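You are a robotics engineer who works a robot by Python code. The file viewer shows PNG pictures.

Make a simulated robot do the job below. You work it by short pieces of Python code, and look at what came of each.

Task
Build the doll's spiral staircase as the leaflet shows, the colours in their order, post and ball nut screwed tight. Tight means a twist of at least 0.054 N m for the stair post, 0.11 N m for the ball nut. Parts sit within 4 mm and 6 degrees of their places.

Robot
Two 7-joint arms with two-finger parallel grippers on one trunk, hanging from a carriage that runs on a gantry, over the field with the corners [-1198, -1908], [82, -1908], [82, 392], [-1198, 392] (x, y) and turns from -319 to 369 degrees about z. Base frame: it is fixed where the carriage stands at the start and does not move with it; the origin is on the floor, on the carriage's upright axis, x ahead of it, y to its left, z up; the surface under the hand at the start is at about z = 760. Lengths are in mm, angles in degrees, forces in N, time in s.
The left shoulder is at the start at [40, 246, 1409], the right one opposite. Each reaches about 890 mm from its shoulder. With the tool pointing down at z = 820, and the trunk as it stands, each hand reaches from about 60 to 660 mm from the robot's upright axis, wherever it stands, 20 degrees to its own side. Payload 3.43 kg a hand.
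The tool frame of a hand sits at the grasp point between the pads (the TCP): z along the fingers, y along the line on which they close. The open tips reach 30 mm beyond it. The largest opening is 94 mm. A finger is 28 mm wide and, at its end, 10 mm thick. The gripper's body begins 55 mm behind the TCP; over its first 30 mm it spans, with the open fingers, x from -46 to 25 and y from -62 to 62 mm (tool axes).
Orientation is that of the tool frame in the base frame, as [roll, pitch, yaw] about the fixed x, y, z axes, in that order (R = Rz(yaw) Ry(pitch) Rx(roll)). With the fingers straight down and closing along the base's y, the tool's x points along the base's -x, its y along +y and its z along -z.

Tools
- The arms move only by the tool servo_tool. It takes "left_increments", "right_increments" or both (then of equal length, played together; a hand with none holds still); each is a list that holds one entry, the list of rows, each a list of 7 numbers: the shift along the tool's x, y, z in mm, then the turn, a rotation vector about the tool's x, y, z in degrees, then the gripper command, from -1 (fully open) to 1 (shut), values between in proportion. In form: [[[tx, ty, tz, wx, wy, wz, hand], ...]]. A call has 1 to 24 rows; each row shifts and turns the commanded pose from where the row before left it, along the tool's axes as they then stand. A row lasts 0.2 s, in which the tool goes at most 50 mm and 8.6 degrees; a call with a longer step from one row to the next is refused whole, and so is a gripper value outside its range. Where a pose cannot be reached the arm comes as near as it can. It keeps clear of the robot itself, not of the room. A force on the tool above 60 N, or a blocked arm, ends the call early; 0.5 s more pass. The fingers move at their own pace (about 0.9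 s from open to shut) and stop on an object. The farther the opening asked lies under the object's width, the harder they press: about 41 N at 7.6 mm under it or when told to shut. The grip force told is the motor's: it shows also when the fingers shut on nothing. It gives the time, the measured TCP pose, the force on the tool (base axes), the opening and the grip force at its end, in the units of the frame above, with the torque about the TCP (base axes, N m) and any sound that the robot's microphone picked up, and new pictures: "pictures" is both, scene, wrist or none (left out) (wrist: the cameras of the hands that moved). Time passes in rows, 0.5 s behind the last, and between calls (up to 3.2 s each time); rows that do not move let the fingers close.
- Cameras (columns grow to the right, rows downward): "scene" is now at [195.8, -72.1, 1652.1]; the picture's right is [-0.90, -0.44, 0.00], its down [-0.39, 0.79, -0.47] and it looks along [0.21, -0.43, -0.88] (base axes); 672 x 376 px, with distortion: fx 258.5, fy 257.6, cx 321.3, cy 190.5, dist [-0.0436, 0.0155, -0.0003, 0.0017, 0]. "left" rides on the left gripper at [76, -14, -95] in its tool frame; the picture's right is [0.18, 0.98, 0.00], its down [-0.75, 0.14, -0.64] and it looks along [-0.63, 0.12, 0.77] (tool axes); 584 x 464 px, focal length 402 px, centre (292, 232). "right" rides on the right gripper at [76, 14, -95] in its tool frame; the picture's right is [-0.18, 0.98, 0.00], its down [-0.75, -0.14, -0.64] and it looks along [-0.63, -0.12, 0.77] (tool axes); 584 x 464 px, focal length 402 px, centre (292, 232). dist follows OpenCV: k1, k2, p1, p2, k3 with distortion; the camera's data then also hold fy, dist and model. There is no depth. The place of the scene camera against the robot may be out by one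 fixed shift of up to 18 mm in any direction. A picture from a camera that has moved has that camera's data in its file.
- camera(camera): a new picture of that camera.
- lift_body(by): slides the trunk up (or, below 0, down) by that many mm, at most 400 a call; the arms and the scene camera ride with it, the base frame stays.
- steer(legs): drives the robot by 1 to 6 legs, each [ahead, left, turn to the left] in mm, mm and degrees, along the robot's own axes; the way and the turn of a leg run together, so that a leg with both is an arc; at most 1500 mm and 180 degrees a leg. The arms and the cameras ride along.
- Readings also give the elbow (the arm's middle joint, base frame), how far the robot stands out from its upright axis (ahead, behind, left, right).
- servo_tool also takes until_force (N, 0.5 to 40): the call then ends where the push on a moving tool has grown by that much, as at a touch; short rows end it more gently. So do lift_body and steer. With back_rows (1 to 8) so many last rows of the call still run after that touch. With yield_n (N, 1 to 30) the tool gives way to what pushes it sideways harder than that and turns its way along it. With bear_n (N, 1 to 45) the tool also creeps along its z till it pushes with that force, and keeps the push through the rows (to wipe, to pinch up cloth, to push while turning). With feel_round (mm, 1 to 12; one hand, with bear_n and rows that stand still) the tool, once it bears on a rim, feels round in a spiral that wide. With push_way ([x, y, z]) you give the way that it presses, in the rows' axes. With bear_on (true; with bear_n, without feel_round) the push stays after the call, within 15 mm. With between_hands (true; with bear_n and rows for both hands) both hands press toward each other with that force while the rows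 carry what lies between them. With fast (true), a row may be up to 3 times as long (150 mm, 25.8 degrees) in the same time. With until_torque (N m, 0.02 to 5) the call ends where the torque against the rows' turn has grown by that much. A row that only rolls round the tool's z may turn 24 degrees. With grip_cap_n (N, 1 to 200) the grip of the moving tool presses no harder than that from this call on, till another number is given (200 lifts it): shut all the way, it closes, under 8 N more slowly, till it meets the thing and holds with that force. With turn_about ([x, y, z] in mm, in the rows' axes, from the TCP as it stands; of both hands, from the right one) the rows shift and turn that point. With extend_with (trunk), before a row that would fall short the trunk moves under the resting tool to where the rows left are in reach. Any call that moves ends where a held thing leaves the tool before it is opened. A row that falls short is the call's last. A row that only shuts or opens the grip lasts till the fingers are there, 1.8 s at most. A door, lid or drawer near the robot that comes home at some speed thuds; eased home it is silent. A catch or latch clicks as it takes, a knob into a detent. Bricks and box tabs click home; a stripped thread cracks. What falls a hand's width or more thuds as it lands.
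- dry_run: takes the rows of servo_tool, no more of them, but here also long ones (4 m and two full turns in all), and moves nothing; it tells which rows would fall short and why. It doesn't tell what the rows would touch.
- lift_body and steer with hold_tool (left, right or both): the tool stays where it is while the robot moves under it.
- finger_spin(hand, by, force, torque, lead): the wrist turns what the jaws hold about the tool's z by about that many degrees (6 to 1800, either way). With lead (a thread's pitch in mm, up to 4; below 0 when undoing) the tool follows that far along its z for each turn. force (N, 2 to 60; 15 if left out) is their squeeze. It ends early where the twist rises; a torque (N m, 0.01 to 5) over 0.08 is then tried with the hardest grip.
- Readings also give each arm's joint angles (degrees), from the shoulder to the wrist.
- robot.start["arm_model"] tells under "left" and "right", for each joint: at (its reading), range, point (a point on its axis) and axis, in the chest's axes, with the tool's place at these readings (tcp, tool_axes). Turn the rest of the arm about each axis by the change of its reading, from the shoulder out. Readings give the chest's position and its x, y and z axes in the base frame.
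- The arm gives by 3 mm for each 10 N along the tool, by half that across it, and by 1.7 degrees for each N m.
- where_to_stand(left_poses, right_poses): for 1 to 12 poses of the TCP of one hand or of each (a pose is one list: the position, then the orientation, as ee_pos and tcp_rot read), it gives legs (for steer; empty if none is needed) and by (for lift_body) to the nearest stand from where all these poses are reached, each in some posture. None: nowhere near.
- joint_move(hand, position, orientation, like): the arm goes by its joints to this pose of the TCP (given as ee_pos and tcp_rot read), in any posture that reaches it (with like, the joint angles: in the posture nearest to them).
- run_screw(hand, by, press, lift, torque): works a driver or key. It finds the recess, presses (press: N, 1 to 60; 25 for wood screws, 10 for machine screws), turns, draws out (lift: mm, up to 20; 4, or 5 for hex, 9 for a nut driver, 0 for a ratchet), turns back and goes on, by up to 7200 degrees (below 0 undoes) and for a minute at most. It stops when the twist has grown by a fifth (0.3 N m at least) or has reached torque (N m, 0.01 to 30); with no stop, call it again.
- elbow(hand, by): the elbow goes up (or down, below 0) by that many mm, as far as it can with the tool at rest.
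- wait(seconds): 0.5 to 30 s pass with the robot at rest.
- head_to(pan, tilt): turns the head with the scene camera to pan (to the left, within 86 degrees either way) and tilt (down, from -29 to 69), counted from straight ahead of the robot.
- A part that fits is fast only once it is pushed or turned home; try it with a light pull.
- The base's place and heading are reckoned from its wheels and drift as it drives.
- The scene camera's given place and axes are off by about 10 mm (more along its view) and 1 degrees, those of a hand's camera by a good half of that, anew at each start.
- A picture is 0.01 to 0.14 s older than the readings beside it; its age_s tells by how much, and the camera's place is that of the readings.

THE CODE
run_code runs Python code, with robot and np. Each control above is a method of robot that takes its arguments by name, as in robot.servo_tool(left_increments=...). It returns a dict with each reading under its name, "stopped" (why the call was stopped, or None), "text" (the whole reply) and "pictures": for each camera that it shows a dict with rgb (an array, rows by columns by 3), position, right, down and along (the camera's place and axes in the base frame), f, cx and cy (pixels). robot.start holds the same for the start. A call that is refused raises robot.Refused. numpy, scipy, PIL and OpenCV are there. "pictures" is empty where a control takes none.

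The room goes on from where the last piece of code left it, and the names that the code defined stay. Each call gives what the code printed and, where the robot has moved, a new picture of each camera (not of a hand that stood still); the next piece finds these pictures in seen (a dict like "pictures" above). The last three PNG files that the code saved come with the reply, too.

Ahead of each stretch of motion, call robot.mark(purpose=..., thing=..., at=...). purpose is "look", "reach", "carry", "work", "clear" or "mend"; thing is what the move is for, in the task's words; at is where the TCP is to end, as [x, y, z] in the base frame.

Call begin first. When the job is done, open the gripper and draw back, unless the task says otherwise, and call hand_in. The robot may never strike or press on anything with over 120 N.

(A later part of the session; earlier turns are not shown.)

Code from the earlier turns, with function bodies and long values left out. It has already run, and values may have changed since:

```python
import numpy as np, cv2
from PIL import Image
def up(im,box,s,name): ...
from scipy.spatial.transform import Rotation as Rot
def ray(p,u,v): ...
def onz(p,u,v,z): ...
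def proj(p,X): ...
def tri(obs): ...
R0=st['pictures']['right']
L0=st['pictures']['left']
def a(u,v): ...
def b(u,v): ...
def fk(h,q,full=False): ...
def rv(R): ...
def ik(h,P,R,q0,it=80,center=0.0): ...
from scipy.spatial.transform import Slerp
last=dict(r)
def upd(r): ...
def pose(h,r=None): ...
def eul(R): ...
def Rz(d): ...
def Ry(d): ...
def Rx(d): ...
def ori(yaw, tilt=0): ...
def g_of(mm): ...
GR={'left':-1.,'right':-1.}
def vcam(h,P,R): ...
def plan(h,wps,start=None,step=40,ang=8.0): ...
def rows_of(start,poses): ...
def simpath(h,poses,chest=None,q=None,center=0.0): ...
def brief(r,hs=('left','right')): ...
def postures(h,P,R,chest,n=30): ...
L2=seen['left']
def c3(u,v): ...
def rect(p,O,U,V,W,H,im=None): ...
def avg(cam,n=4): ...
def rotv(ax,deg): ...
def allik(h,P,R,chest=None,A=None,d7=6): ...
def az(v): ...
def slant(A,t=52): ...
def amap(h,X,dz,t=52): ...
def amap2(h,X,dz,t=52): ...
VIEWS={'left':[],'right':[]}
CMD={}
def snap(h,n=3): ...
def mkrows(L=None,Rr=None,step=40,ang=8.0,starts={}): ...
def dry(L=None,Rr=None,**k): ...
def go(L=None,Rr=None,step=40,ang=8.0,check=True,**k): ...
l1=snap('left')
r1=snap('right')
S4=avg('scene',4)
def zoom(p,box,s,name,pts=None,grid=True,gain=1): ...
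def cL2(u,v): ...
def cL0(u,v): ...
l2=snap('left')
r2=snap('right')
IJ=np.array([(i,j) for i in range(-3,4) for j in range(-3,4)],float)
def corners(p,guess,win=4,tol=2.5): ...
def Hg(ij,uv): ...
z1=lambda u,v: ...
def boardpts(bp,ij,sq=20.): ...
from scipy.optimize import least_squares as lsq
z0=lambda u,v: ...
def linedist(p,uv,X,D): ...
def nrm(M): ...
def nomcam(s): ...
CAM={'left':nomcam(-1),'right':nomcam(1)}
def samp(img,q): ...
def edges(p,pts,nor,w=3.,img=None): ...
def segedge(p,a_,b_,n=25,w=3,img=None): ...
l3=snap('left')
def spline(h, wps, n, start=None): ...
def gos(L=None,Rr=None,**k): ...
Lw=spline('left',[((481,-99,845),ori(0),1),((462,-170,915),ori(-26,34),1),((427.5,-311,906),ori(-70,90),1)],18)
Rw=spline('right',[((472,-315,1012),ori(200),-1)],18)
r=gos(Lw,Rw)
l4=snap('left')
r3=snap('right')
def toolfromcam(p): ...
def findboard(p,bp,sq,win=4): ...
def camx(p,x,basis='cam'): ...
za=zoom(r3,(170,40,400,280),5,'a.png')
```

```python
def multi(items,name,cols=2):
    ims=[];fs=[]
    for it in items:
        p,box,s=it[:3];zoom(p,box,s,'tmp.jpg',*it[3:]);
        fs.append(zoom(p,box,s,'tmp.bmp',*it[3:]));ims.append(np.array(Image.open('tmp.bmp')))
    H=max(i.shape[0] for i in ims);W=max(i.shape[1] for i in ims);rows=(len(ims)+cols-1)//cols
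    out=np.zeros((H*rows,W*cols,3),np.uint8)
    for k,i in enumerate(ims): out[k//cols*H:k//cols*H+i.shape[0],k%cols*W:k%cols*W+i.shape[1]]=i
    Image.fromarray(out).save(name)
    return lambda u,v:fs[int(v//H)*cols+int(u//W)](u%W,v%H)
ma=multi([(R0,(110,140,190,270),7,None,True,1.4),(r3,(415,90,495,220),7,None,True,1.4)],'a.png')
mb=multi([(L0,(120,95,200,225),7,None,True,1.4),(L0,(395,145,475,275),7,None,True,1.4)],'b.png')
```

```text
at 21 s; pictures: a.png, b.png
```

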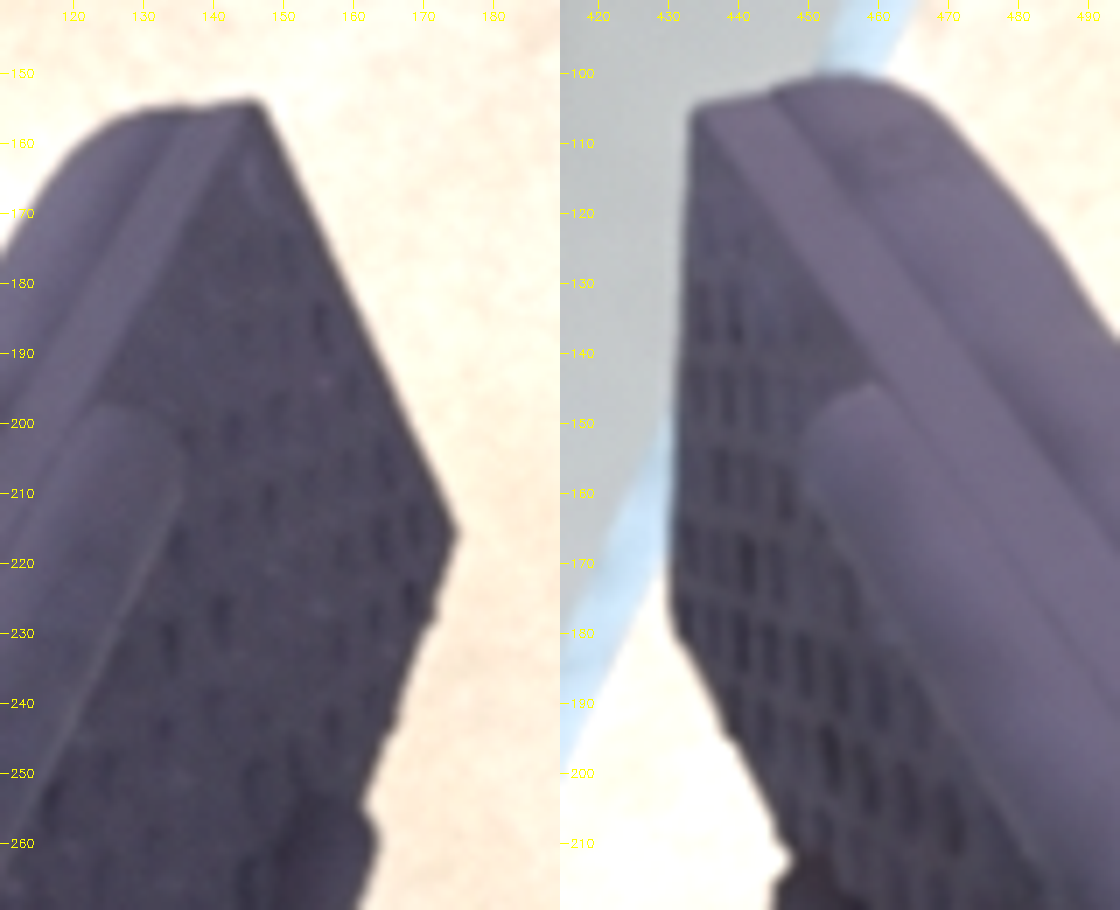

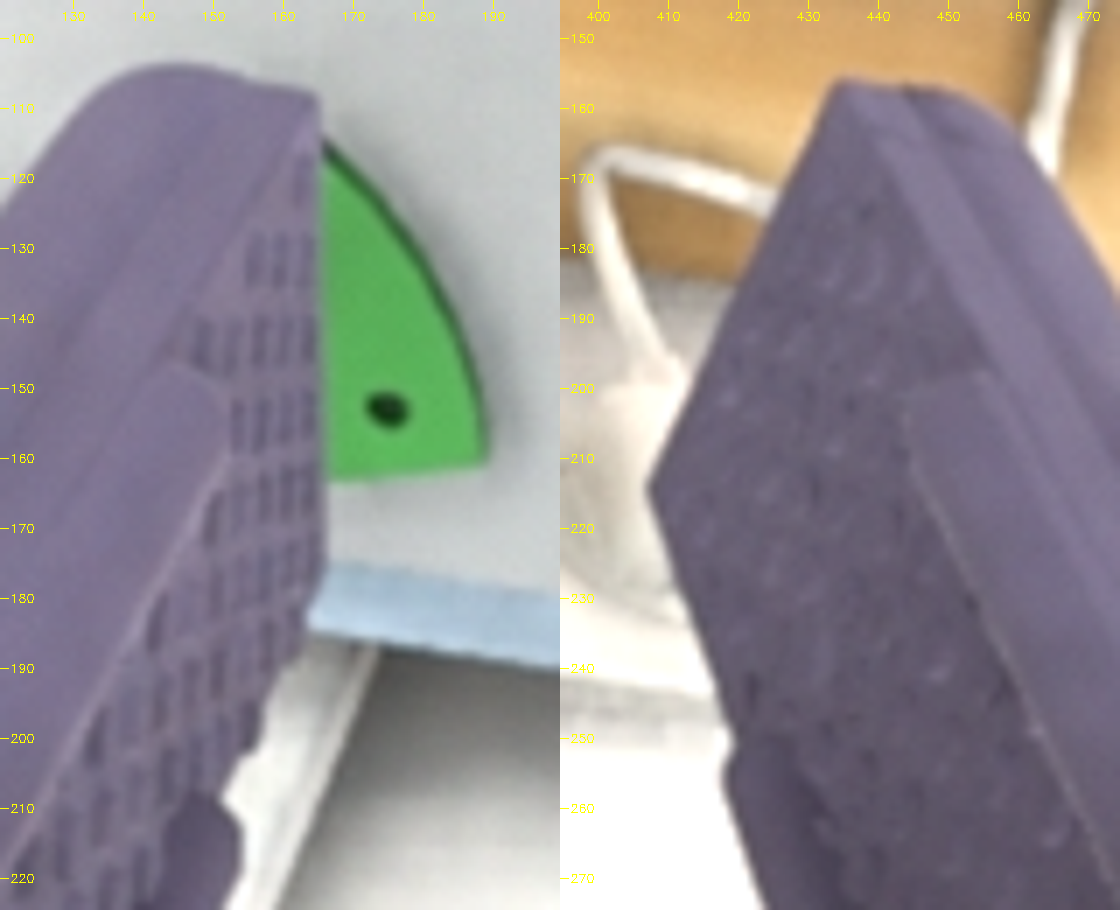

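```python
def blob(p,uv,rad,thr=.5):
    g=p['rgb'].astype(float).max(2);u,v=uv
    for it in range(3):
        yy,xx=np.mgrid[0:464,0:584];rr=np.hypot(xx-u,yy-v);m=rr<rad
        bg=np.median(g[(rr>rad-1.5)&(rr<rad+.5)]);lo=np.percentile(g[m],8)
        w=np.clip(((bg-g)/(bg-lo)-.25)/.3,0,1)*m;u=(w*xx).sum()/w.sum();v=(w*yy).sum()/w.sum()
    return (u,v)
FO=[('right',94.1,1,-1,ma(261,98)),('right',94.1,-1,-1,ma(461,535)),('right',94.1,1,1,ma(691,105)),('right',94.1,-1,1,ma(668,615)),
    ('left',94.1,1,-1,mb(320,91)),('left',94.1,-1,-1,mb(328,570)),('left',94.1,1,1,mb(838,75)),('left',94.1,-1,1,mb(646,489)),
    ('left',60.1,1,-1,z0(531,587)),('left',32.0,1,-1,(130+508.5/4-.5,497.5/4-.5)),('left',32.0,1,1,(130+887.5/4-.5,566.5/4-.5))]
SC=[('right',-1,0,(112,388.3)),('right',1,0,(431,355.3)),('left',-1,1,(62,317.5)),('left',-1,0,(189,332.3)),('left',1,0,(464,364)),('left',1,1,(565,375))]
z2=lambda u,v:(165+(u+.5)/5-.5,50+(v+.5)/5-.5)
LM=dict(
 bluehub=[(l1,z0(224,72)),(r1,blob(r1,z1(1072,851),5)),(r2,blob(r2,z2(103,1060),7)),(r3,blob(r3,(103.5,45.5),11))],
 bluehole=[(l1,blob(l1,z0(159,458),9)),(r1,blob(r1,z1(910,777),4)),(l2,blob(l2,(60.3,87.3),13)),(l3,blob(l3,(20.5,129),16))],
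 orhub=[(L2,blob(L2,cL2(211,412),10)),(r1,blob(r1,z1(155,245),9))],
 grhub=[(L2,blob(L2,cL2(949,595),9)),(r1,blob(r1,z1(118,791),5.5))],
 grhole=[(L2,blob(L2,cL2(1143,568),6)),(r1,blob(r1,z1(167,857),3.5))],
 yehub=[(r2,blob(r2,(348.5,306.5),7)),(r3,blob(r3,za(274,1017),8))],
 pihole=[(r2,blob(r2,z2(1327,995),5)),(r3,blob(r3,za(851,999),5))])
L2.update(h='left');BAV=[r1,r2,r3,L2,l1,l2,l3]
BOARD=[r1,r2,r3]
EXTRA=[(l1,(4,4),(51.5,123))]
def fastcam(p,x,e=None):
    if 'T' not in p: p['T']=toolfromcam(p)
    h=p['h'];P,R=p['T']
    if e is not None: P=P+e[:3];R=cv2.Rodrigues(np.radians(e[3:]))[0]@R
    M=R@cv2.Rodrigues(np.radians(x[3:6]))[0]@CAM[h][1]
    return dict(position=P+R@(CAM[h][0]+x[:3]),right=M[:,0],down=M[:,1],along=M[:,2],f=402.2,cx=CXY[0],cy=CXY[1],rgb=p.get('rgb'),TP=P,TR=R,h=h)
CXY=[291.5,231.5]
TZ={h:dict(h=h,T=(np.zeros(3),np.eye(3))) for h in CAM}
def BA(sp=.3,sr=.05):
    names=list(LM);nv=len(BAV)
    x0=np.r_[np.zeros(12),432,-333,786,-.4,20,14,30,.7,25,-62,20,42,np.zeros(6*nv),np.concatenate([tri([(p,*uv) for p,uv in LM[n]])[0] for n in names])]
    def f(x,parts=False):
        X={'left':x[:6],'right':x[6:12]};bp=x[12:16];sq,w,tz,dl=x[16:20];sc=x[20:24];E=x[24:24+6*nv].reshape(-1,6);L=x[24+6*nv:].reshape(-1,3)
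        C={id(p):fastcam(p,X[p['h']],e) for p,e in zip(BAV,E)};T={h:fastcam(TZ[h],X[h]) for h in X}
        R_=dict(board=np.concatenate([(proj(C[id(p)],boardpts(bp,p['c'][:,:2],sq))-p['c'][:,2:]).ravel()/.15 for p in BOARD]),
          fing=np.concatenate([(proj(T[h],[sx*w,sy*(g/2+dl),tz])[0]-uv)/.6 for h,g,sx,sy,uv in FO]),
          screw=np.concatenate([(proj(T[h],[sc[0],sy*sc[2+k],sc[1]])[0]-uv)/.7 for h,sy,k,uv in SC]),
          lm=np.concatenate([(proj(C[id(p)],L[i])[0]-uv)/.35 for i,n in enumerate(names) for p,uv in LM[n]]),
          pose=(E/np.array([sp]*3+[sr]*3)).ravel(),
          prior=np.r_[x[:12]/np.array([4,4,4,.5,.5,.5]*2),(sq-20)/.2,(w-14)/.4,(tz-30)/.4,(dl-.5)/1])
        return R_ if parts else np.concatenate(list(R_.values()))
    s=lsq(f,x0);x=s.x;sd=np.sqrt(np.diag(np.linalg.inv(s.jac.T@s.jac)))
    print('L',x[:6],sd[:6]);print('R',x[6:12],sd[6:12]);print('board',x[12:17],sd[12:17],'fing',x[17:24])
    print({k:round(float(np.sqrt(np.mean(v**2))),2) for k,v in f(x,True).items()})
    print(x[24:24+6*nv].reshape(-1,6));print(dict(zip(names,x[24+6*nv:].reshape(-1,3).round(1).tolist())))
    return x
xb=BA(.1,.03);xb=BA(.6,.12)
```

```text
L [ 0.59 -2.49 -5.94  0.15 -0.14 -0.3 ] [0.3  0.27 0.48 0.08 0.07 0.09]
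R [-3.43 -1.95  0.74 -0.34  0.05 -0.56] [0.23 0.14 0.46 0.04 0.04 0.06]
board [ 431.1  -331.46  784.5     0.14   20.08] [0.18 0.17 0.48 0.06 0.02] fing [ 13.85  30.2    1.36  24.11 -64.5   22.18  40.4 ]
{'board': 0.81, 'fing': 0.79, 'screw': 0.32, 'lm': 1.47, 'pose': 0.62, 'prior': 0.67}
[[ 0.01  0.04  0.06  0.02 -0.   -0.01]
 [-0.06 -0.08  0.07 -0.02  0.02 -0.  ]
 [ 0.09  0.03 -0.1   0.03 -0.02  0.03]
 [-0.06 -0.02 -0.03 -0.01  0.03  0.  ]
 [ 0.14  0.1   0.03  0.02 -0.04  0.02]
 [-0.06 -0.05 -0.01 -0.    0.01 -0.01]
 [-0.06 -0.02 -0.02  0.    0.   -0.01]]
{'bluehub': [431.6, -181.9, 786.8], 'bluehole': [482.7, -194.9, 774.5], 'orhub': [685.4, -368.4, 786.7], 'grhub': [695.9, -182.6, 787.4], 'grhole': [684.7, -131.4, 774.9], 'yehub': [254.8, -285.5, 794.9], 'pihole': [265.8, -407.9, 774.7]}
L [-0.09 -2.08 -5.29  0.22 -0.07 -0.18] [0.44 0.35 0.63 0.1  0.12 0.11]
R [-4.11 -1.9   1.36 -0.34  0.11 -0.38] [0.35 0.22 0.6  0.07 0.08 0.09]
board [ 431.35 -331.11  784.27   -0.01   20.04] [0.42 0.41 0.73 0.09 0.04] fing [ 13.75  30.06   1.08  24.08 -64.21  21.91  39.89]
{'board': 0.78, 'fing': 0.4, 'screw': 0.2, 'lm': 1.27, 'pose': 0.46, 'prior': 0.59}
[[-0.31  0.08  0.28 -0.03  0.02  0.04]
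 [-0.35 -0.23  0.42 -0.03 -0.03  0.  ]
 [ 0.91 -0.01 -0.43  0.06  0.09  0.06]
 [-0.34 -0.11 -0.18 -0.03  0.07  0.02]
 [ 0.56  0.45  0.06  0.04 -0.06  0.03]
 [-0.24 -0.11 -0.06 -0.    0.01 -0.02]
 [-0.23 -0.08 -0.09  0.    0.   -0.02]]
{'bluehub': [432.2, -181.6, 786.2], 'bluehole': [482.8, -194.7, 774.0], 'orhub': [685.0, -368.9, 786.6], 'grhub': [695.9, -183.4, 786.8], 'grhole': [684.7, -132.2, 774.1], 'yehub': [255.4, -284.8, 794.5], 'pihole': [266.1, -407.0, 774.3]}
at 21 s; pictures: none, as the robot has not moved
```

```python
del LM['yehub']
xb=BA(.2,.04)
def C(p): return fastcam(p,xb[:6] if p['h']=='left' else xb[6:12])
def onplane(p,uv,X,N):
    o,d=ray(p,*uv);return o+d*((X-o)@N)/(d@N)
def onvert(p,uv,xy):
    o,d=ray(p,*uv);t=((np.array(xy)-o[:2])@d[:2])/(d[:2]@d[:2]);return o+d*t
c3_=C(r3);PL,RL=toolfromcam(l4);print(PL,RL)
im=r3['rgb'].astype(float);ch_=im[...,0]-im[...,2]
eL=np.vstack([segedge(r3,za(526,615),za(423,945),img=ch_)]);eR=np.vstack([segedge(r3,za(668,590),za(550,985),img=ch_)])
def pl(x): return PL+RL@[0,0,x[0]],RL@[1,0,x[1]]
E=list(eL)+list(eR)+[za(649,330),za(729,335)]*5
s=lsq(lambda x:[abs(linedist(c3_,uv,*pl(x)))-x[2] for uv in E],[13,0,6]);print(s.x,np.degrees(s.x[1]),s.fun.std())
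X0,D0=pl(s.x);print(X0,D0*100)
for n,uv in dict(top=za(486,970),studtop=za(445,1087),ring=za(688,338),bottom=za(708,298)).items(): print(n,onplane(c3_,uv,PL,RL[:,1]))
print('hubtop',tri([(c3_,*za(653,228)),(C(r2),*z2(622,753))]))
print('stud',tri([(c3_,*za(652,258)),(C(r2),*z2(622,786)),(C(r1),*z1(1330,560))]))
print('pintop',tri([(c3_,*za(868,555)),(C(r2),*z2(904,864))]))
print('collar',tri([(c3_,*za(848,470)),(C(r2),*z2(885,762))]))
```

```text
L [ 0.26 -2.2  -5.67  0.21 -0.1  -0.24] [0.33 0.29 0.52 0.08 0.08 0.09]
R [-3.76 -2.02  0.97 -0.38  0.1  -0.48] [0.26 0.15 0.5  0.04 0.05 0.06]
board [ 431.3  -331.42  784.5     0.06   20.05] [0.24 0.23 0.53 0.06 0.03] fing [ 13.81  30.13   1.23  24.3  -64.53  21.95  40.  ]
{'board': 0.78, 'fing': 0.58, 'screw': 0.23, 'lm': 0.45, 'pose': 0.66, 'prior': 0.63}
[[-0.05  0.06  0.15  0.01  0.   -0.  ]
 [-0.03 -0.16  0.22 -0.01  0.03 -0.  ]
 [ 0.15  0.07 -0.29  0.02 -0.03  0.03]
 [-0.15 -0.05 -0.08 -0.01  0.03  0.01]
 [ 0.37  0.27  0.07  0.02 -0.04  0.03]
 [-0.14 -0.11 -0.01 -0.    0.01 -0.01]
 [-0.15 -0.07 -0.05  0.    0.   -0.01]]
{'bluehub': [432.0, -181.9, 786.5], 'bluehole': [482.8, -194.9, 774.2], 'orhub': [685.2, -368.7, 786.7], 'grhub': [696.0, -183.1, 787.1], 'grhole': [684.8, -131.9, 774.6], 'pihole': [266.0, -407.6, 774.5]}
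[ 427.07 -311.53  906.36] [[ 0.    0.94  0.35]
 [ 0.01  0.35 -0.94]
 [-1.    0.   -0.01]]
[13.29  0.19  5.89] 10.79730887489743 0.33163776884456847
[ 431.72 -323.98  906.28] [   6.66  -16.98 -100.11]
top [ 427.38 -312.94  972.28]
studtop [ 426.33 -310.25  986.45]
ring [ 435.68 -334.08  847.02]
bottom [ 436.85 -337.13  834.91]
hubtop (array([ 431.18, -331.45,  795.34]), [0.1, 0.1])
stud (array([ 430.46, -331.12,  805.26]), [0.4, 0.3, 0.1])
pintop (array([ 398.12, -370.93,  827.68]), [0.3, 0.3])
collar (array([ 397.71, -370.94,  796.13]), [0.5, 0.5])
at 21 s; pictures: none, as the robot has not moved
```

```python
S5=avg('scene',4)
multi([(S4,(235,240,305,310),9),(S5,(235,240,305,310),9)],'a.png')
A_=np.array(last['chest axes']).T
for p,q in ((r1,[89.9,33.8,-117.2,71.3,-58.8,21.4,21.2]),(r2,[96.2,23.5,-121.4,95.8,-60.5,2.8,9.8]),(r3,[96.9,7.1,-122.8,102.1,-57.5,0.5,-16.6]),(l1,[-8.6,-0.3,-6.8,111.7,-4.7,-103.2,10.6]),(l2,[-2.7,0.8,-7.4,91.1,-4.2,-88.2,11.4]),(l3,[-1.3,0.4,-7.2,83.6,-4.2,-82.6,11.1]),(l4,[-6.8,6.6,-12.5,74.4,-60.4,16.3,-18.0])):
    P,R=fk(p['h'],q);print(p['h'],A_@P+[70.5,-296.2,1409]-toolfromcam(p)[0],np.degrees(rv(A_@R@toolfromcam(p)[1].T)))
```

```text
right [-0.34  0.86  0.36] [ 0.06 -0.01 -0.01]
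right [-0.19  0.55  0.4 ] [-0.    0.02  0.09]
right [0.34 0.93 0.02] [0.02 0.01 0.07]
left [0.63 0.28 1.78] [-0.02  0.19 -0.09]
left [-0.83 -0.29 -0.24] [ 0.01  0.08 -0.09]
left [-0.17 -0.63 -1.1 ] [-0.03  0.05 -0.06]
left [ 0.56  0.58 -0.18] [-0.03 -0.02 -0.11]
at 21 s; pictures: a.png
```

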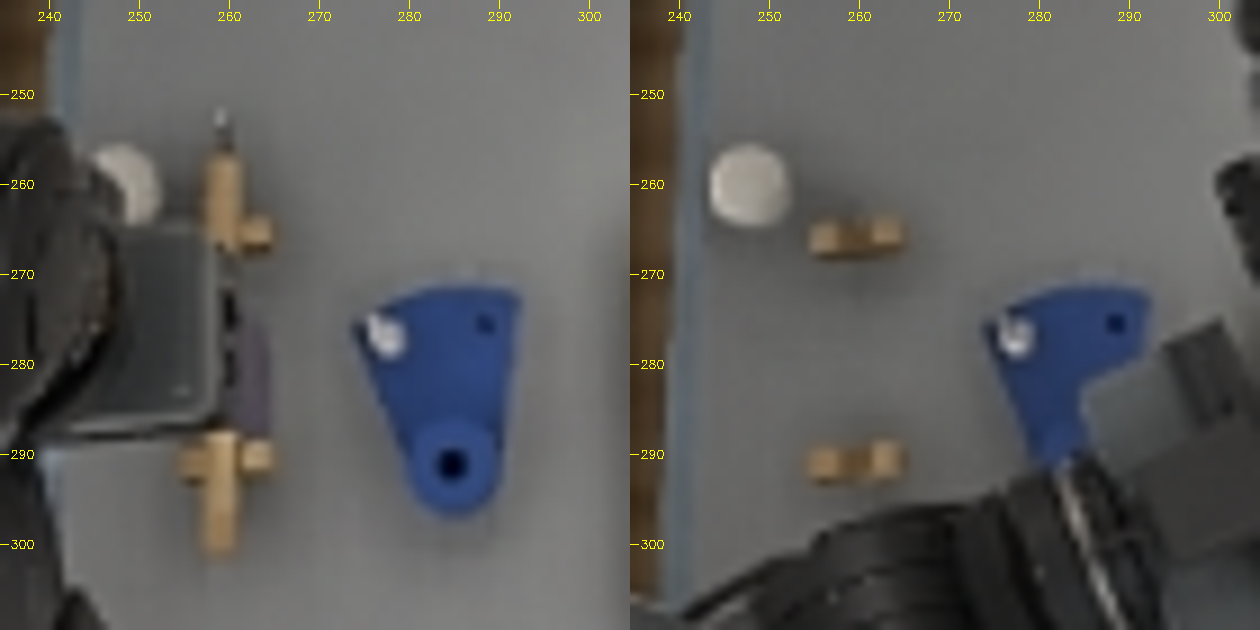

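```python
LOG=[];TRUE={}
def refresh(h):
    p=dict(robot.camera(camera=h)['pictures'][h]);p['h']=h;TRUE[h]=toolfromcam(p);return TRUE[h]
rpose=pose
def pose(h,r=None): return rpose(h,r) if r else TRUE[h]
def upd(r):
    last.update({k:v for k,v in r.items() if k!='pictures'})
    for h in ('left','right'): refresh(h)
    return r
for h in ('left','right'): refresh(h)
def go(L=None,Rr=None,step=40,ang=8.0,check=True,starts={},**k):
    ps,rows=mkrows(L,Rr,step,ang,starts)
    if check:
        t=robot.dry_run(**rows)['text']
        if 'every row is in reach' not in t: raise RuntimeError(t)
    before=dict(TRUE)
    r=upd(robot.servo_tool(**rows,**k))
    brief(r,tuple(ps))
    for h in ps:
        GR[h]=ps[h][-1][2];CMD[h]=ps[h][-1];LOG.append((h,before[h],ps[h][-1],TRUE[h],r['stopped']))
        print('  true',h,TRUE[h][0],'err',TRUE[h][0]-ps[h][-1][0],np.degrees(rv(TRUE[h][1]@ps[h][-1][1].T)))
    return r
BC=np.array([431.2,-331.4])
RLn=ori(-70,79.2);PLn=np.r_[BC,904]-RLn@[0,0,13.3];print(PLn,RLn@[1,0,.19])
robot.mark(purpose="reach",thing="stair post (handover)",at=[431.2,-331.4,962])
r=gos(spline('left',[(PLn,RLn,1)],4),spline('right',[((436,-329.6,995),ori(200),g_of(45)),((*BC,962),ori(200),g_of(30))],8))
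l5=snap('left');r4=snap('right')
```

```text
[ 426.73 -319.12  906.49] [-0.    0.   -1.02]
t 23.1 stopped: None chest [69.9, -295.9, 1406.4]
  left [426.8, -319.2, 905.0] [-179.9, 79.5, 110.0] F [-0.3, -0.3, 0.9] T [0.04, 0.0, -0.04] gap 10.7 gf 40.5 q [-9.7, 6.4, -12.7, 84.3, -56.6, 2.0, -11.7] elb [81.7, -17.7, 1069.3]
  right [433.3, -331.4, 960.5] [179.9, 0.1, 20.1] F [-0.3, -0.5, -0.8] T [-0.01, 0.0, -0.01] gap 30.6 gf 0.2 q [91.9, 7.4, -127.2, 104.7, -53.6, -6.9, -15.2] elb [452.7, -560.8, 1399.3]
  >> left joints allow a turn about the tool's z of: [230.0, -130.0]
  >> right joints allow a turn about the tool's z of: [200.0, -170.0]
  true left [ 426.86 -318.81  905.91] err [ 0.13  0.32 -0.58] [-0.27 -0.01 -0.1 ]
  true right [ 433.89 -330.67  960.7 ] err [ 2.69  0.73 -1.3 ] [-0.1   0.06 -0.02]
at 23 s; pictures: scene, right, left
```

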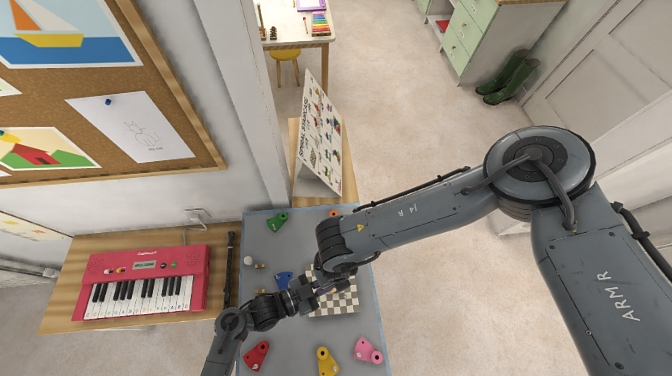

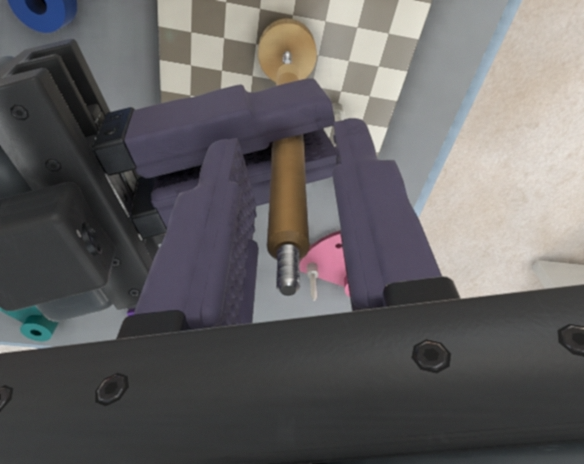

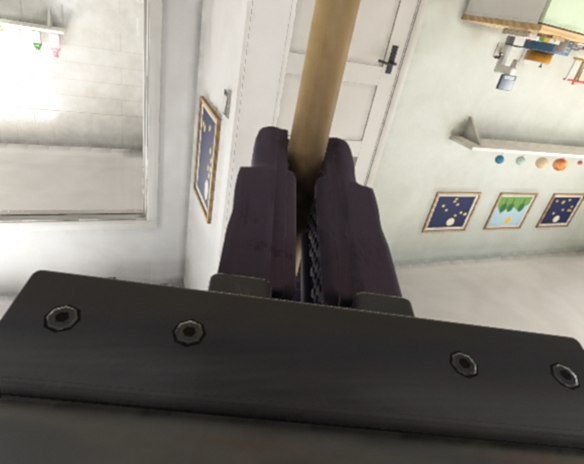

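```python
c4_=C(r4);PL,RL=toolfromcam(l5)
def cyl_edges(c,X,D,rad,t0,t1,n=15,w=4,img=None):
    out=[]
    v=np.cross(D,X-c['position']);v/=np.linalg.norm(v)
    for sg in (1,-1):
        a_,b_=proj(c,[X+D*t0+sg*rad*v,X+D*t1+sg*rad*v]);out+=list(segedge(c,a_,b_,n,w,img))
    return out
im=r4['rgb'].astype(float);ch_=im[...,0]-im[...,2]
X0,D0=pl([13.3,.19]);D0/=np.linalg.norm(D0)
E=cyl_edges(c4_,X0,D0,6,-18,-62,img=ch_)
s=lsq(lambda x:[abs(linedist(c4_,uv,*pl(x)))-x[2] for uv in E],[13,.19,6],loss='soft_l1',f_scale=.1);print(s.x,np.degrees(s.x[1]),s.fun.std())
X0,D0=pl(s.x);print(X0,D0*100)
zc=zoom(r4,(220,10,360,310),4,'a.png',E)
r4['c']=findboard(C(r4),xb[12:16],20.05);print(len(r4['c']),(proj(c4_,boardpts(xb[12:16],r4['c'][:,:2],20.05))-r4['c'][:,2:]).mean(0))
```

```text
[11.89  0.18  5.99] 10.432812170263924 0.06497931264645454
[ 430.84 -329.8   903.74] [  -0.27    0.33 -101.64]
9 [3.01 1.73]
at 23 s; pictures: a.png
```

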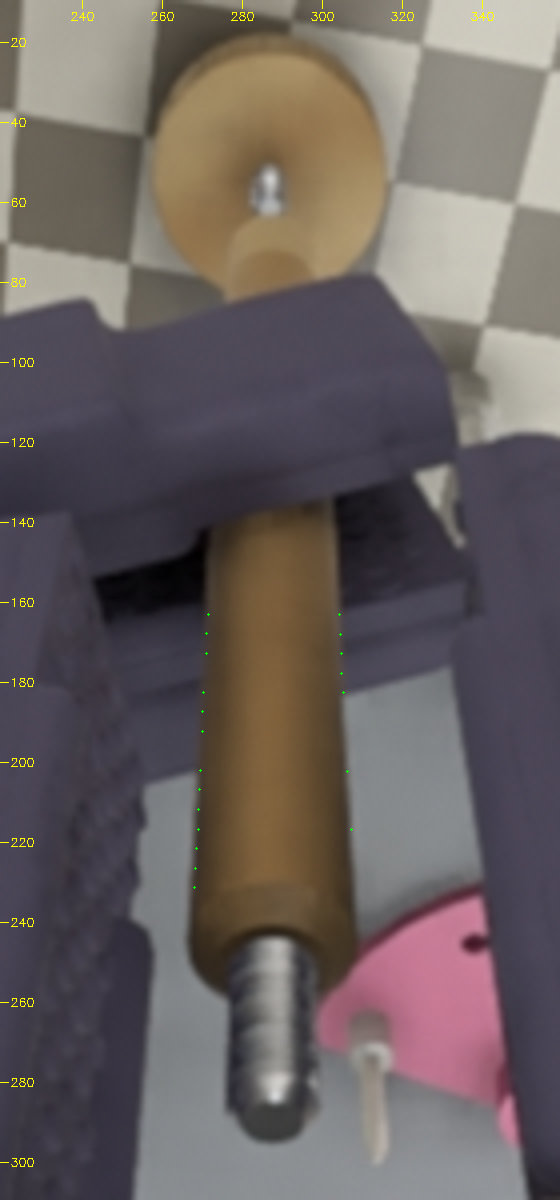

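```python
CI={'left':(PLn.copy(),RLn.copy()),'right':(np.array([434.2,-331.1,960.6]),ori(200))}   # estimate of the controller's commanded pose
def pose(h,r=None): return rpose(h,r) if r else CI[h]
def go(L=None,Rr=None,step=40,ang=8.0,check=True,starts={},**k):
    ps,rows=mkrows(L,Rr,step,ang,starts)
    if check:
        t=robot.dry_run(**rows)['text']
        if 'every row is in reach' not in t: raise RuntimeError(t)
    before=dict(TRUE)
    r=upd(robot.servo_tool(**rows,**k))
    brief(r,tuple(ps))
    for h in ps:
        GR[h]=ps[h][-1][2];LOG.append((h,before[h],ps[h][-1],TRUE[h],r['stopped']))
        CI[h]=TRUE[h] if (r['stopped'] or 'bear_n' in k or 'yield_n' in k) else ps[h][-1][:2]
        print('  true',h,TRUE[h][0],'err',TRUE[h][0]-ps[h][-1][0],np.degrees(rv(TRUE[h][1]@ps[h][-1][1].T)))
    return r
def rel(h,d): return CI[h][0]+np.array(d,float)
robot.mark(purpose="reach",thing="stair post (handover)",at=[431,-330,960.6])
r=go(Rr=[(rel('right',(-2.95,.75,0)),None,g_of(20),2),(None,None,1.0,1)],check=False)
print(last['left_wrist_force'])
r5=snap('right')
```

```text
t 24.1 stopped: None chest [70.0, -295.9, 1406.4]
  right [430.0, -329.8, 961.2] [179.9, 0.1, 20.2] F [0.3, -2.3, -0.2] T [-0.05, -0.04, 0.04] gap 10.8 gf 41.2 q [91.8, 7.1, -127.1, 105.1, -53.8, -7.2, -14.7] elb [451.0, -557.3, 1395.9]
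  >> right joints allow a turn about the tool's z of: [200.0, -170.0]
  true right [ 430.78 -329.92  961.72] err [-0.47  0.43  1.12] [-0.2  -0.1   0.11]
[-0.3, 1.2, -0.8]
at 24 s; pictures: scene, right
```

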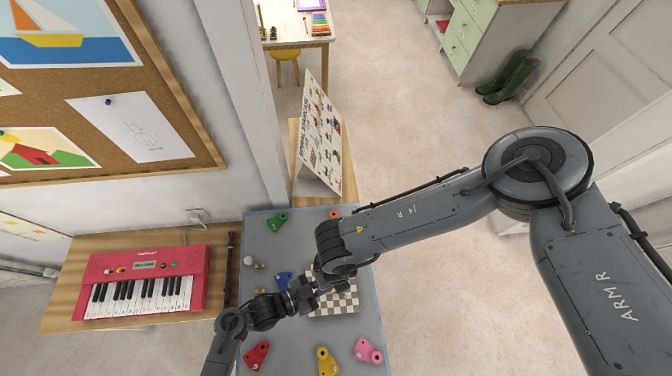

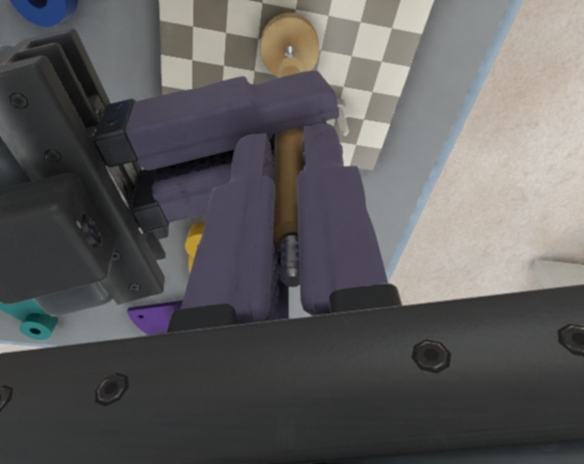

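```python
def dirv(A): return np.array([np.cos(np.radians(A)),np.sin(np.radians(A)),0])
Ph=np.r_[BC,824]+61*dirv(110)
P0,R0_=CI['left']
robot.mark(purpose="reach",thing="base (to steady it)",at=Ph.round(1).tolist())
Lw=[(P0,R0_,g_of(40))]+spline('left',[(P0-32*R0_[:,2],R0_,g_of(50)),(Ph+[0,0,35]+8*dirv(110),ori(-70,42),g_of(60)),(Ph,ori(-70,35),g_of(60))],10,start=(P0,R0_,g_of(40)))
r=gos(Lw)
l6=snap('left');r6=snap('right')
za=zoom(l6,(200,100,400,300),5,'a.png');zb=zoom(r6,(220,0,380,160),6,'b.png')
```

```text
t 27.6 stopped: None chest [69.4, -295.2, 1408.5]
  left [409.1, -273.0, 824.3] [179.7, 35.1, 109.5] F [0.8, -0.6, 0.5] T [0.01, -0.01, -0.01] gap 61.2 gf 0.1 q [-8.7, 9.9, -21.5, 92.1, -44.6, -43.8, -4.9] elb [82.9, -4.2, 1072.1]
  >> left joints allow a turn about the tool's z of: [250.0, -70.0]
  true left [ 409.6  -273.01  823.25] err [-0.73  1.07 -0.75] [-0.14 -0.24 -0.34]
at 28 s; pictures: scene, left, a.png, b.png
```

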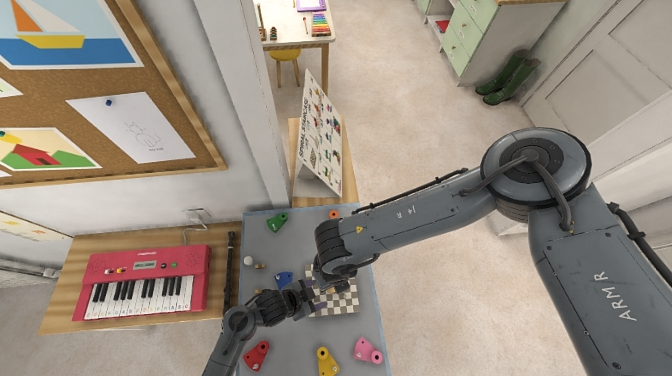

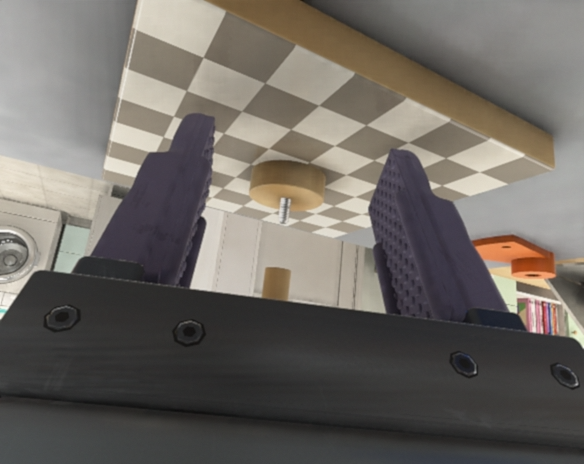

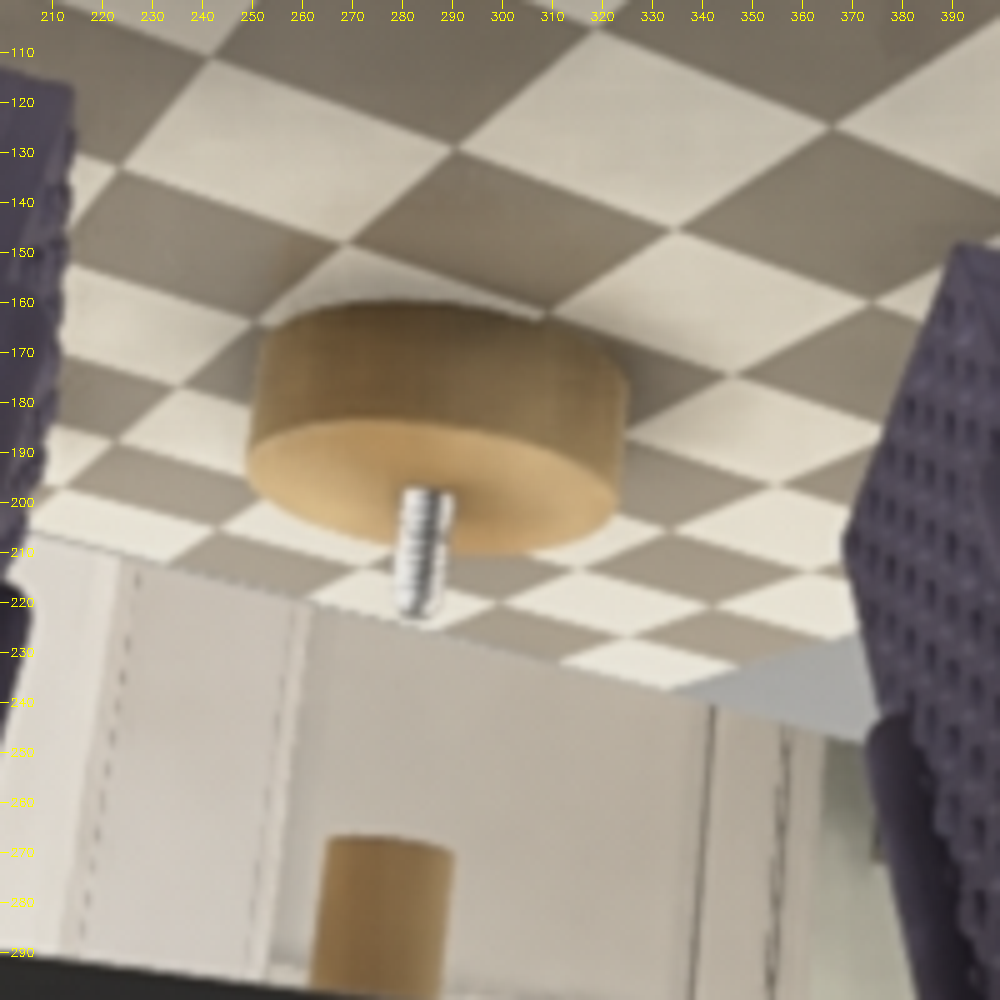

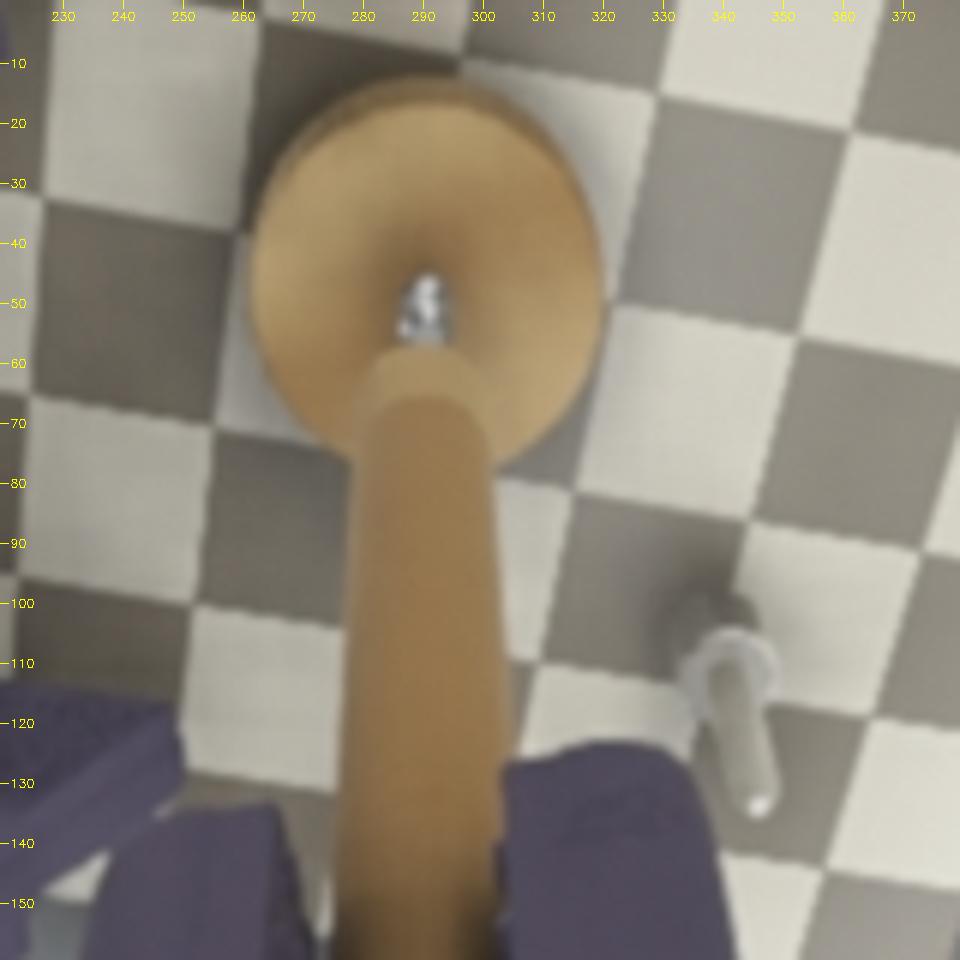

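```python
BP=np.array([431.3,-331.4,785.0,0.06]);SQ=20.0
def Cb(p,verbose=True,win=4):
    x=xb[:6] if p['h']=='left' else xb[6:12]
    if 'c' not in p: p['c']=findboard(C(p),BP,SQ,win)
    c=p['c']
    if len(c)<2:
        print('few corners',len(c));return C(p)
    s=lsq(lambda e:np.r_[(proj(fastcam(p,x,e),boardpts(BP,c[:,:2],SQ))-c[:,2:]).ravel()/.2,e/np.array([1.2]*3+[.15]*3)],np.zeros(6),loss='soft_l1',f_scale=2)
    if verbose: print(p['h'],len(c),'corners; pose corr',s.x,'rms',round(float(np.sqrt(np.mean(s.fun[:-6]**2))*.2),2))
    return fastcam(p,x,s.x)
cl=Cb(l6);cr=Cb(r6)
def postfit(cl,cr,zb_=830):
    E=[(cl,uv) for uv in cyl_edges(cl,np.r_[BP[:2],zb_],np.array([0,0,1.]),6,3,11,w=4)]
    im=cr['rgb'].astype(float)
    E+=[(cr,uv) for uv in cyl_edges(cr,np.r_[BP[:2],zb_],np.array([0,0,1.]),6,22,80,n=25,img=im[...,0]-im[...,2])]
    s=lsq(lambda x:[abs(linedist(c,uv,np.r_[x[:2],zb_],np.r_[x[2:4],1]))-x[4+(c is cr)] for c,uv in E]+[(x[0]+x[2]*(cr['TP'][2]-zb_)-cr['TP'][0])*.5,(x[1]+x[3]*(cr['TP'][2]-zb_)-cr['TP'][1])*.5],[*BP[:2],0,0,6,6],loss='soft_l1',f_scale=.1)
    print('foot off',s.x[:2]-BP[:2],'lean deg',np.degrees(s.x[2:4]),'r',s.x[4:],'TCP',cr['TP']);return s.x
postfit(cl,cr)
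print('foot',onvert(cl,za(392,843),BP[:2]),'studtop',onvert(cl,za(417,617),BP[:2]),'studbase',onvert(cl,za(430,492),BP[:2]))
print(cl['TP'])
```

```text
left 13 corners; pose corr [ 0.06 -1.69  0.49  0.11 -0.01 -0.07] rms 0.1
right 12 corners; pose corr [-1.24 -0.73 -0.28 -0.01  0.01  0.01] rms 0.1
foot off [-0.1   0.96] lean deg [-0.86 -0.37] r [5.82 5.87] TCP [ 429.12 -331.16  959.7 ]
foot [ 431.59 -331.26  830.73] studtop [ 431.46 -331.33  809.1 ] studbase [ 431.31 -331.4   796.56]
[ 409.67 -274.7   823.74]
at 28 s; pictures: none, as the robot has not moved
```

```python
def downway(h): return [float(x) for x in CI[h][1].T@[0,0,-1]]
robot.mark(purpose="work",thing="base (hold it down)",at=[410,-274,817])
r=go(L=[(rel('left',(0,0,-4)),None,None,1),(None,None,None,4)],check=False,bear_n=12,bear_on=True,push_way=downway('left'))
robot.mark(purpose="carry",thing="stair post",at=[432,-331,942])
r=go(Rr=[(rel('right',(2.2,-.25,-18.5)),Ry(.86)@Rx(-.37)@CI['right'][1],None,3)],check=False)
l7=snap('left');r7=snap('right')
cl=Cb(l7);cr=Cb(r7);postfit(cl,cr,813)
za=zoom(l7,(200,100,400,300),5,'a.png');zb=zoom(r7,(220,0,380,160),6,'b.png')
```

```text
t 28.8 stopped: None chest [69.4, -295.1, 1408.4]
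  left [409.6, -273.8, 816.5] [179.9, 35.3, 109.5] F [-1.8, 1.6, 11.7] T [-0.03, 0.18, 0.0] gap 61.3 gf 1.6 q [-8.3, 9.9, -21.7, 90.6, -44.2, -42.7, -5.6] elb [87.2, 0.0, 1072.6]
  >> left joints allow a turn about the tool's z of: [250.0, -70.0]
  true left [ 410.22 -273.26  818.3 ] err [-0.11  0.82 -1.7 ] [-0.35 -0.19 -0.37]
t 29.9 stopped: None chest [69.5, -295.1, 1408.5]
  right [432.7, -329.1, 941.0] [-179.9, 0.5, 20.1] F [0.8, 0.2, -0.5] T [0.03, 0.01, 0.0] gap 10.8 gf 41.2 q [87.0, 8.0, -125.5, 101.3, -55.1, -8.9, -18.5] elb [448.3, -558.4, 1373.6]
  >> right joints allow a turn about the tool's z of: [200.0, -160.0]
  true right [ 433.12 -329.35  940.79] err [-0.33  1.25 -1.31] [ 0.41 -0.26  0.05]
left 9 corners; pose corr [ 0.11 -1.4  -0.85  0.03  0.04 -0.18] rms 0.07
right 10 corners; pose corr [-1.3  -1.5  -0.55  0.   -0.01  0.05] rms 0.1
foot off [1.13 1.45] lean deg [-0.27 -0.4 ] r [5.91 5.93] TCP [ 431.83 -330.85  940.23]
at 30 s; pictures: scene, right, left, a.png, b.png
```

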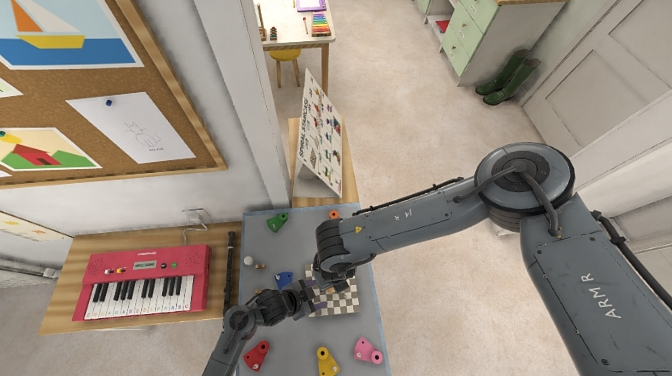

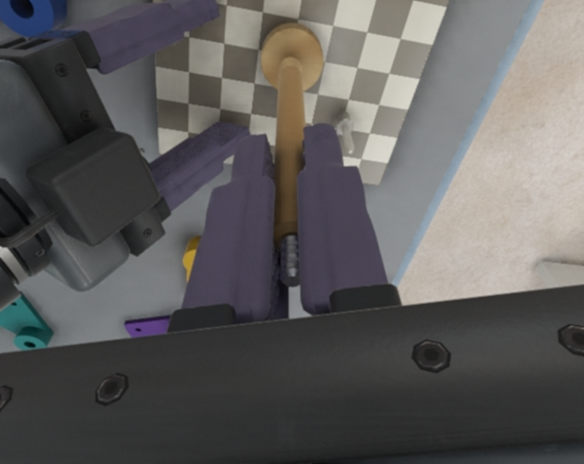

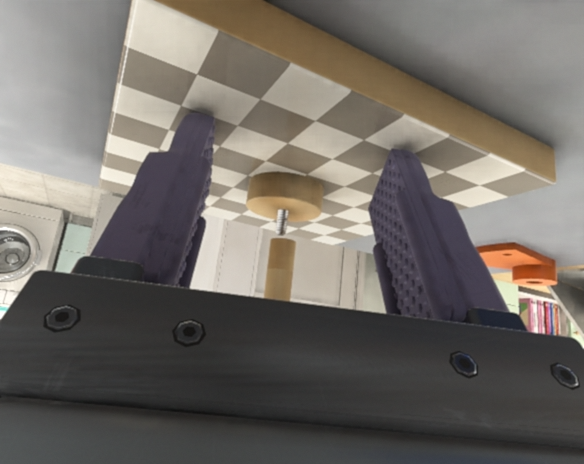

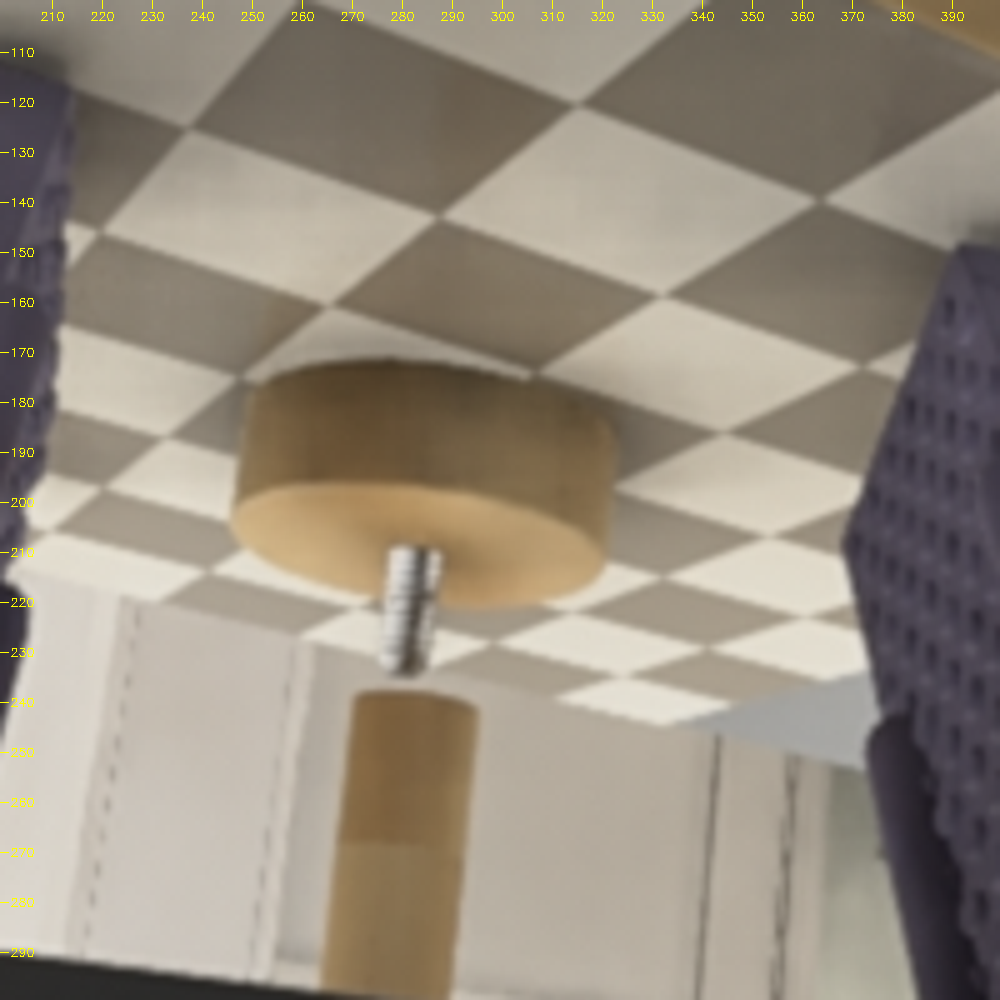

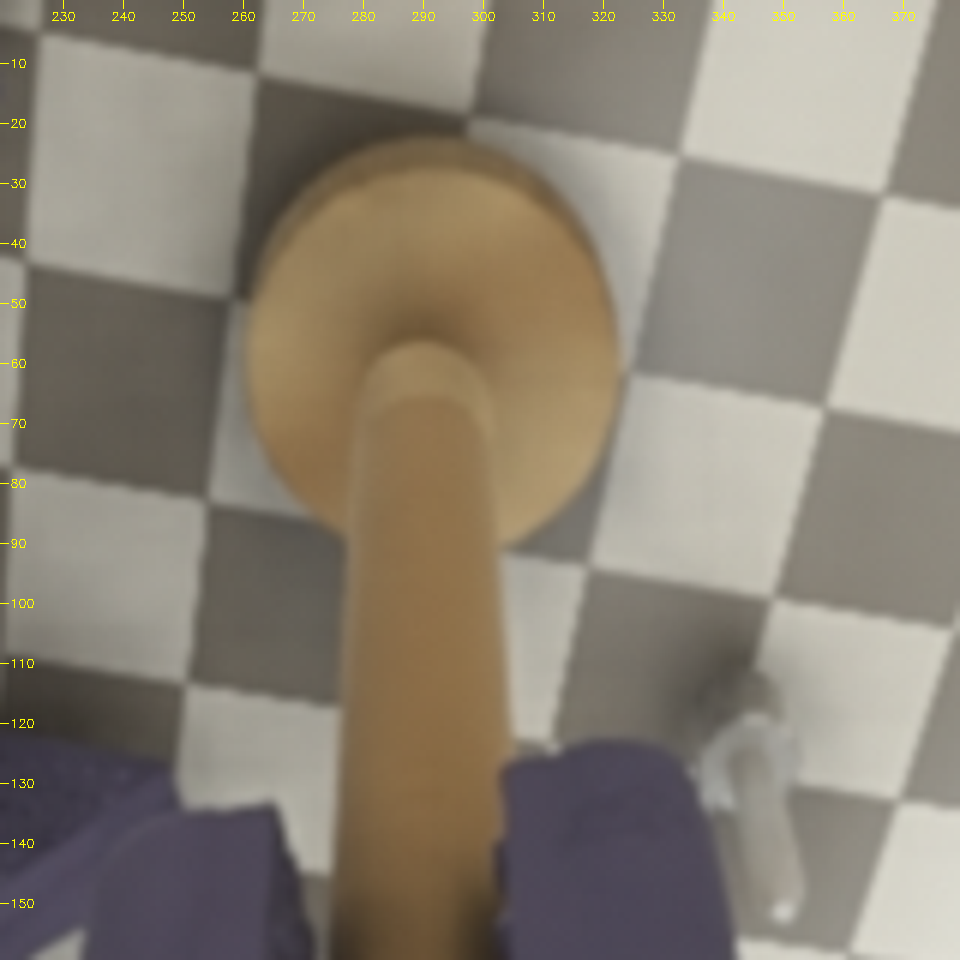

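```python
r=go(Rr=[(rel('right',(-1.1,-1.4,-0.3)),None,None,1)],check=False)
l7=snap('left');r7=snap('right')
cl=Cb(l7);cr=Cb(r7);x=postfit(cl,cr,813)
if np.linalg.norm(x[:2]-BP[:2])<.7:
    r=go(Rr=[(rel('right',(*(BP[:2]-x[:2])*.7,-6)),None,None,6)],check=False,until_force=4)
    l7=snap('left');r7=snap('right')
    cl=Cb(l7);cr=Cb(r7);x=postfit(cl,cr,811)
za=zoom(l7,(200,100,400,300),5,'a.png')
```

```text
t 30.4 stopped: None chest [69.5, -295.1, 1408.5]
  right [432.3, -330.3, 940.3] [-179.9, 0.6, 20.1] F [0.0, 0.5, 1.2] T [0.02, 0.03, 0.04] gap 10.8 gf 40.9 q [87.0, 8.2, -125.6, 101.6, -55.0, -9.1, -18.4] elb [450.5, -561.6, 1369.2]
  >> right joints allow a turn about the tool's z of: [200.0, -160.0]
  true right [ 432.54 -331.67  941.1 ] err [ 0.19  0.33 -0.7 ] [ 0.39 -0.34  0.04]
left 9 corners; pose corr [-0.   -1.39 -0.85  0.03  0.04 -0.19] rms 0.08
right 11 corners; pose corr [-1.95 -0.39 -0.99 -0.01  0.04  0.04] rms 0.09
foot off [0.13 0.17] lean deg [-0.4  -0.34] r [5.8  5.88] TCP [ 430.59 -332.06  940.1 ]
t 32.3 stopped: None chest [69.6, -295.0, 1408.5]
  right [430.1, -331.4, 935.2] [-180.0, 0.7, 20.1] F [0.7, 1.6, -0.1] T [0.12, 0.02, -0.01] gap 10.8 gf 41.1 q [86.4, 7.9, -125.9, 100.7, -54.8, -9.2, -18.8] elb [447.3, -560.8, 1371.7]
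  >> right joints allow a turn about the tool's z of: [200.0, -160.0]
  true right [ 431.9  -330.83  934.4 ] err [-0.36  1.29 -1.4 ] [ 0.22 -0.14 -0.05]
left 9 corners; pose corr [-0.05 -1.33 -0.85  0.03  0.02 -0.2 ] rms 0.05
right 9 corners; pose corr [-1.22 -1.31  0.16 -0.03  0.05  0.1 ] rms 0.08
foot off [-0.24 -0.34] lean deg [-0.2  -0.13] r [5.83 5.86] TCP [ 430.69 -332.14  934.55]
at 32 s; pictures: scene, right, a.png
```

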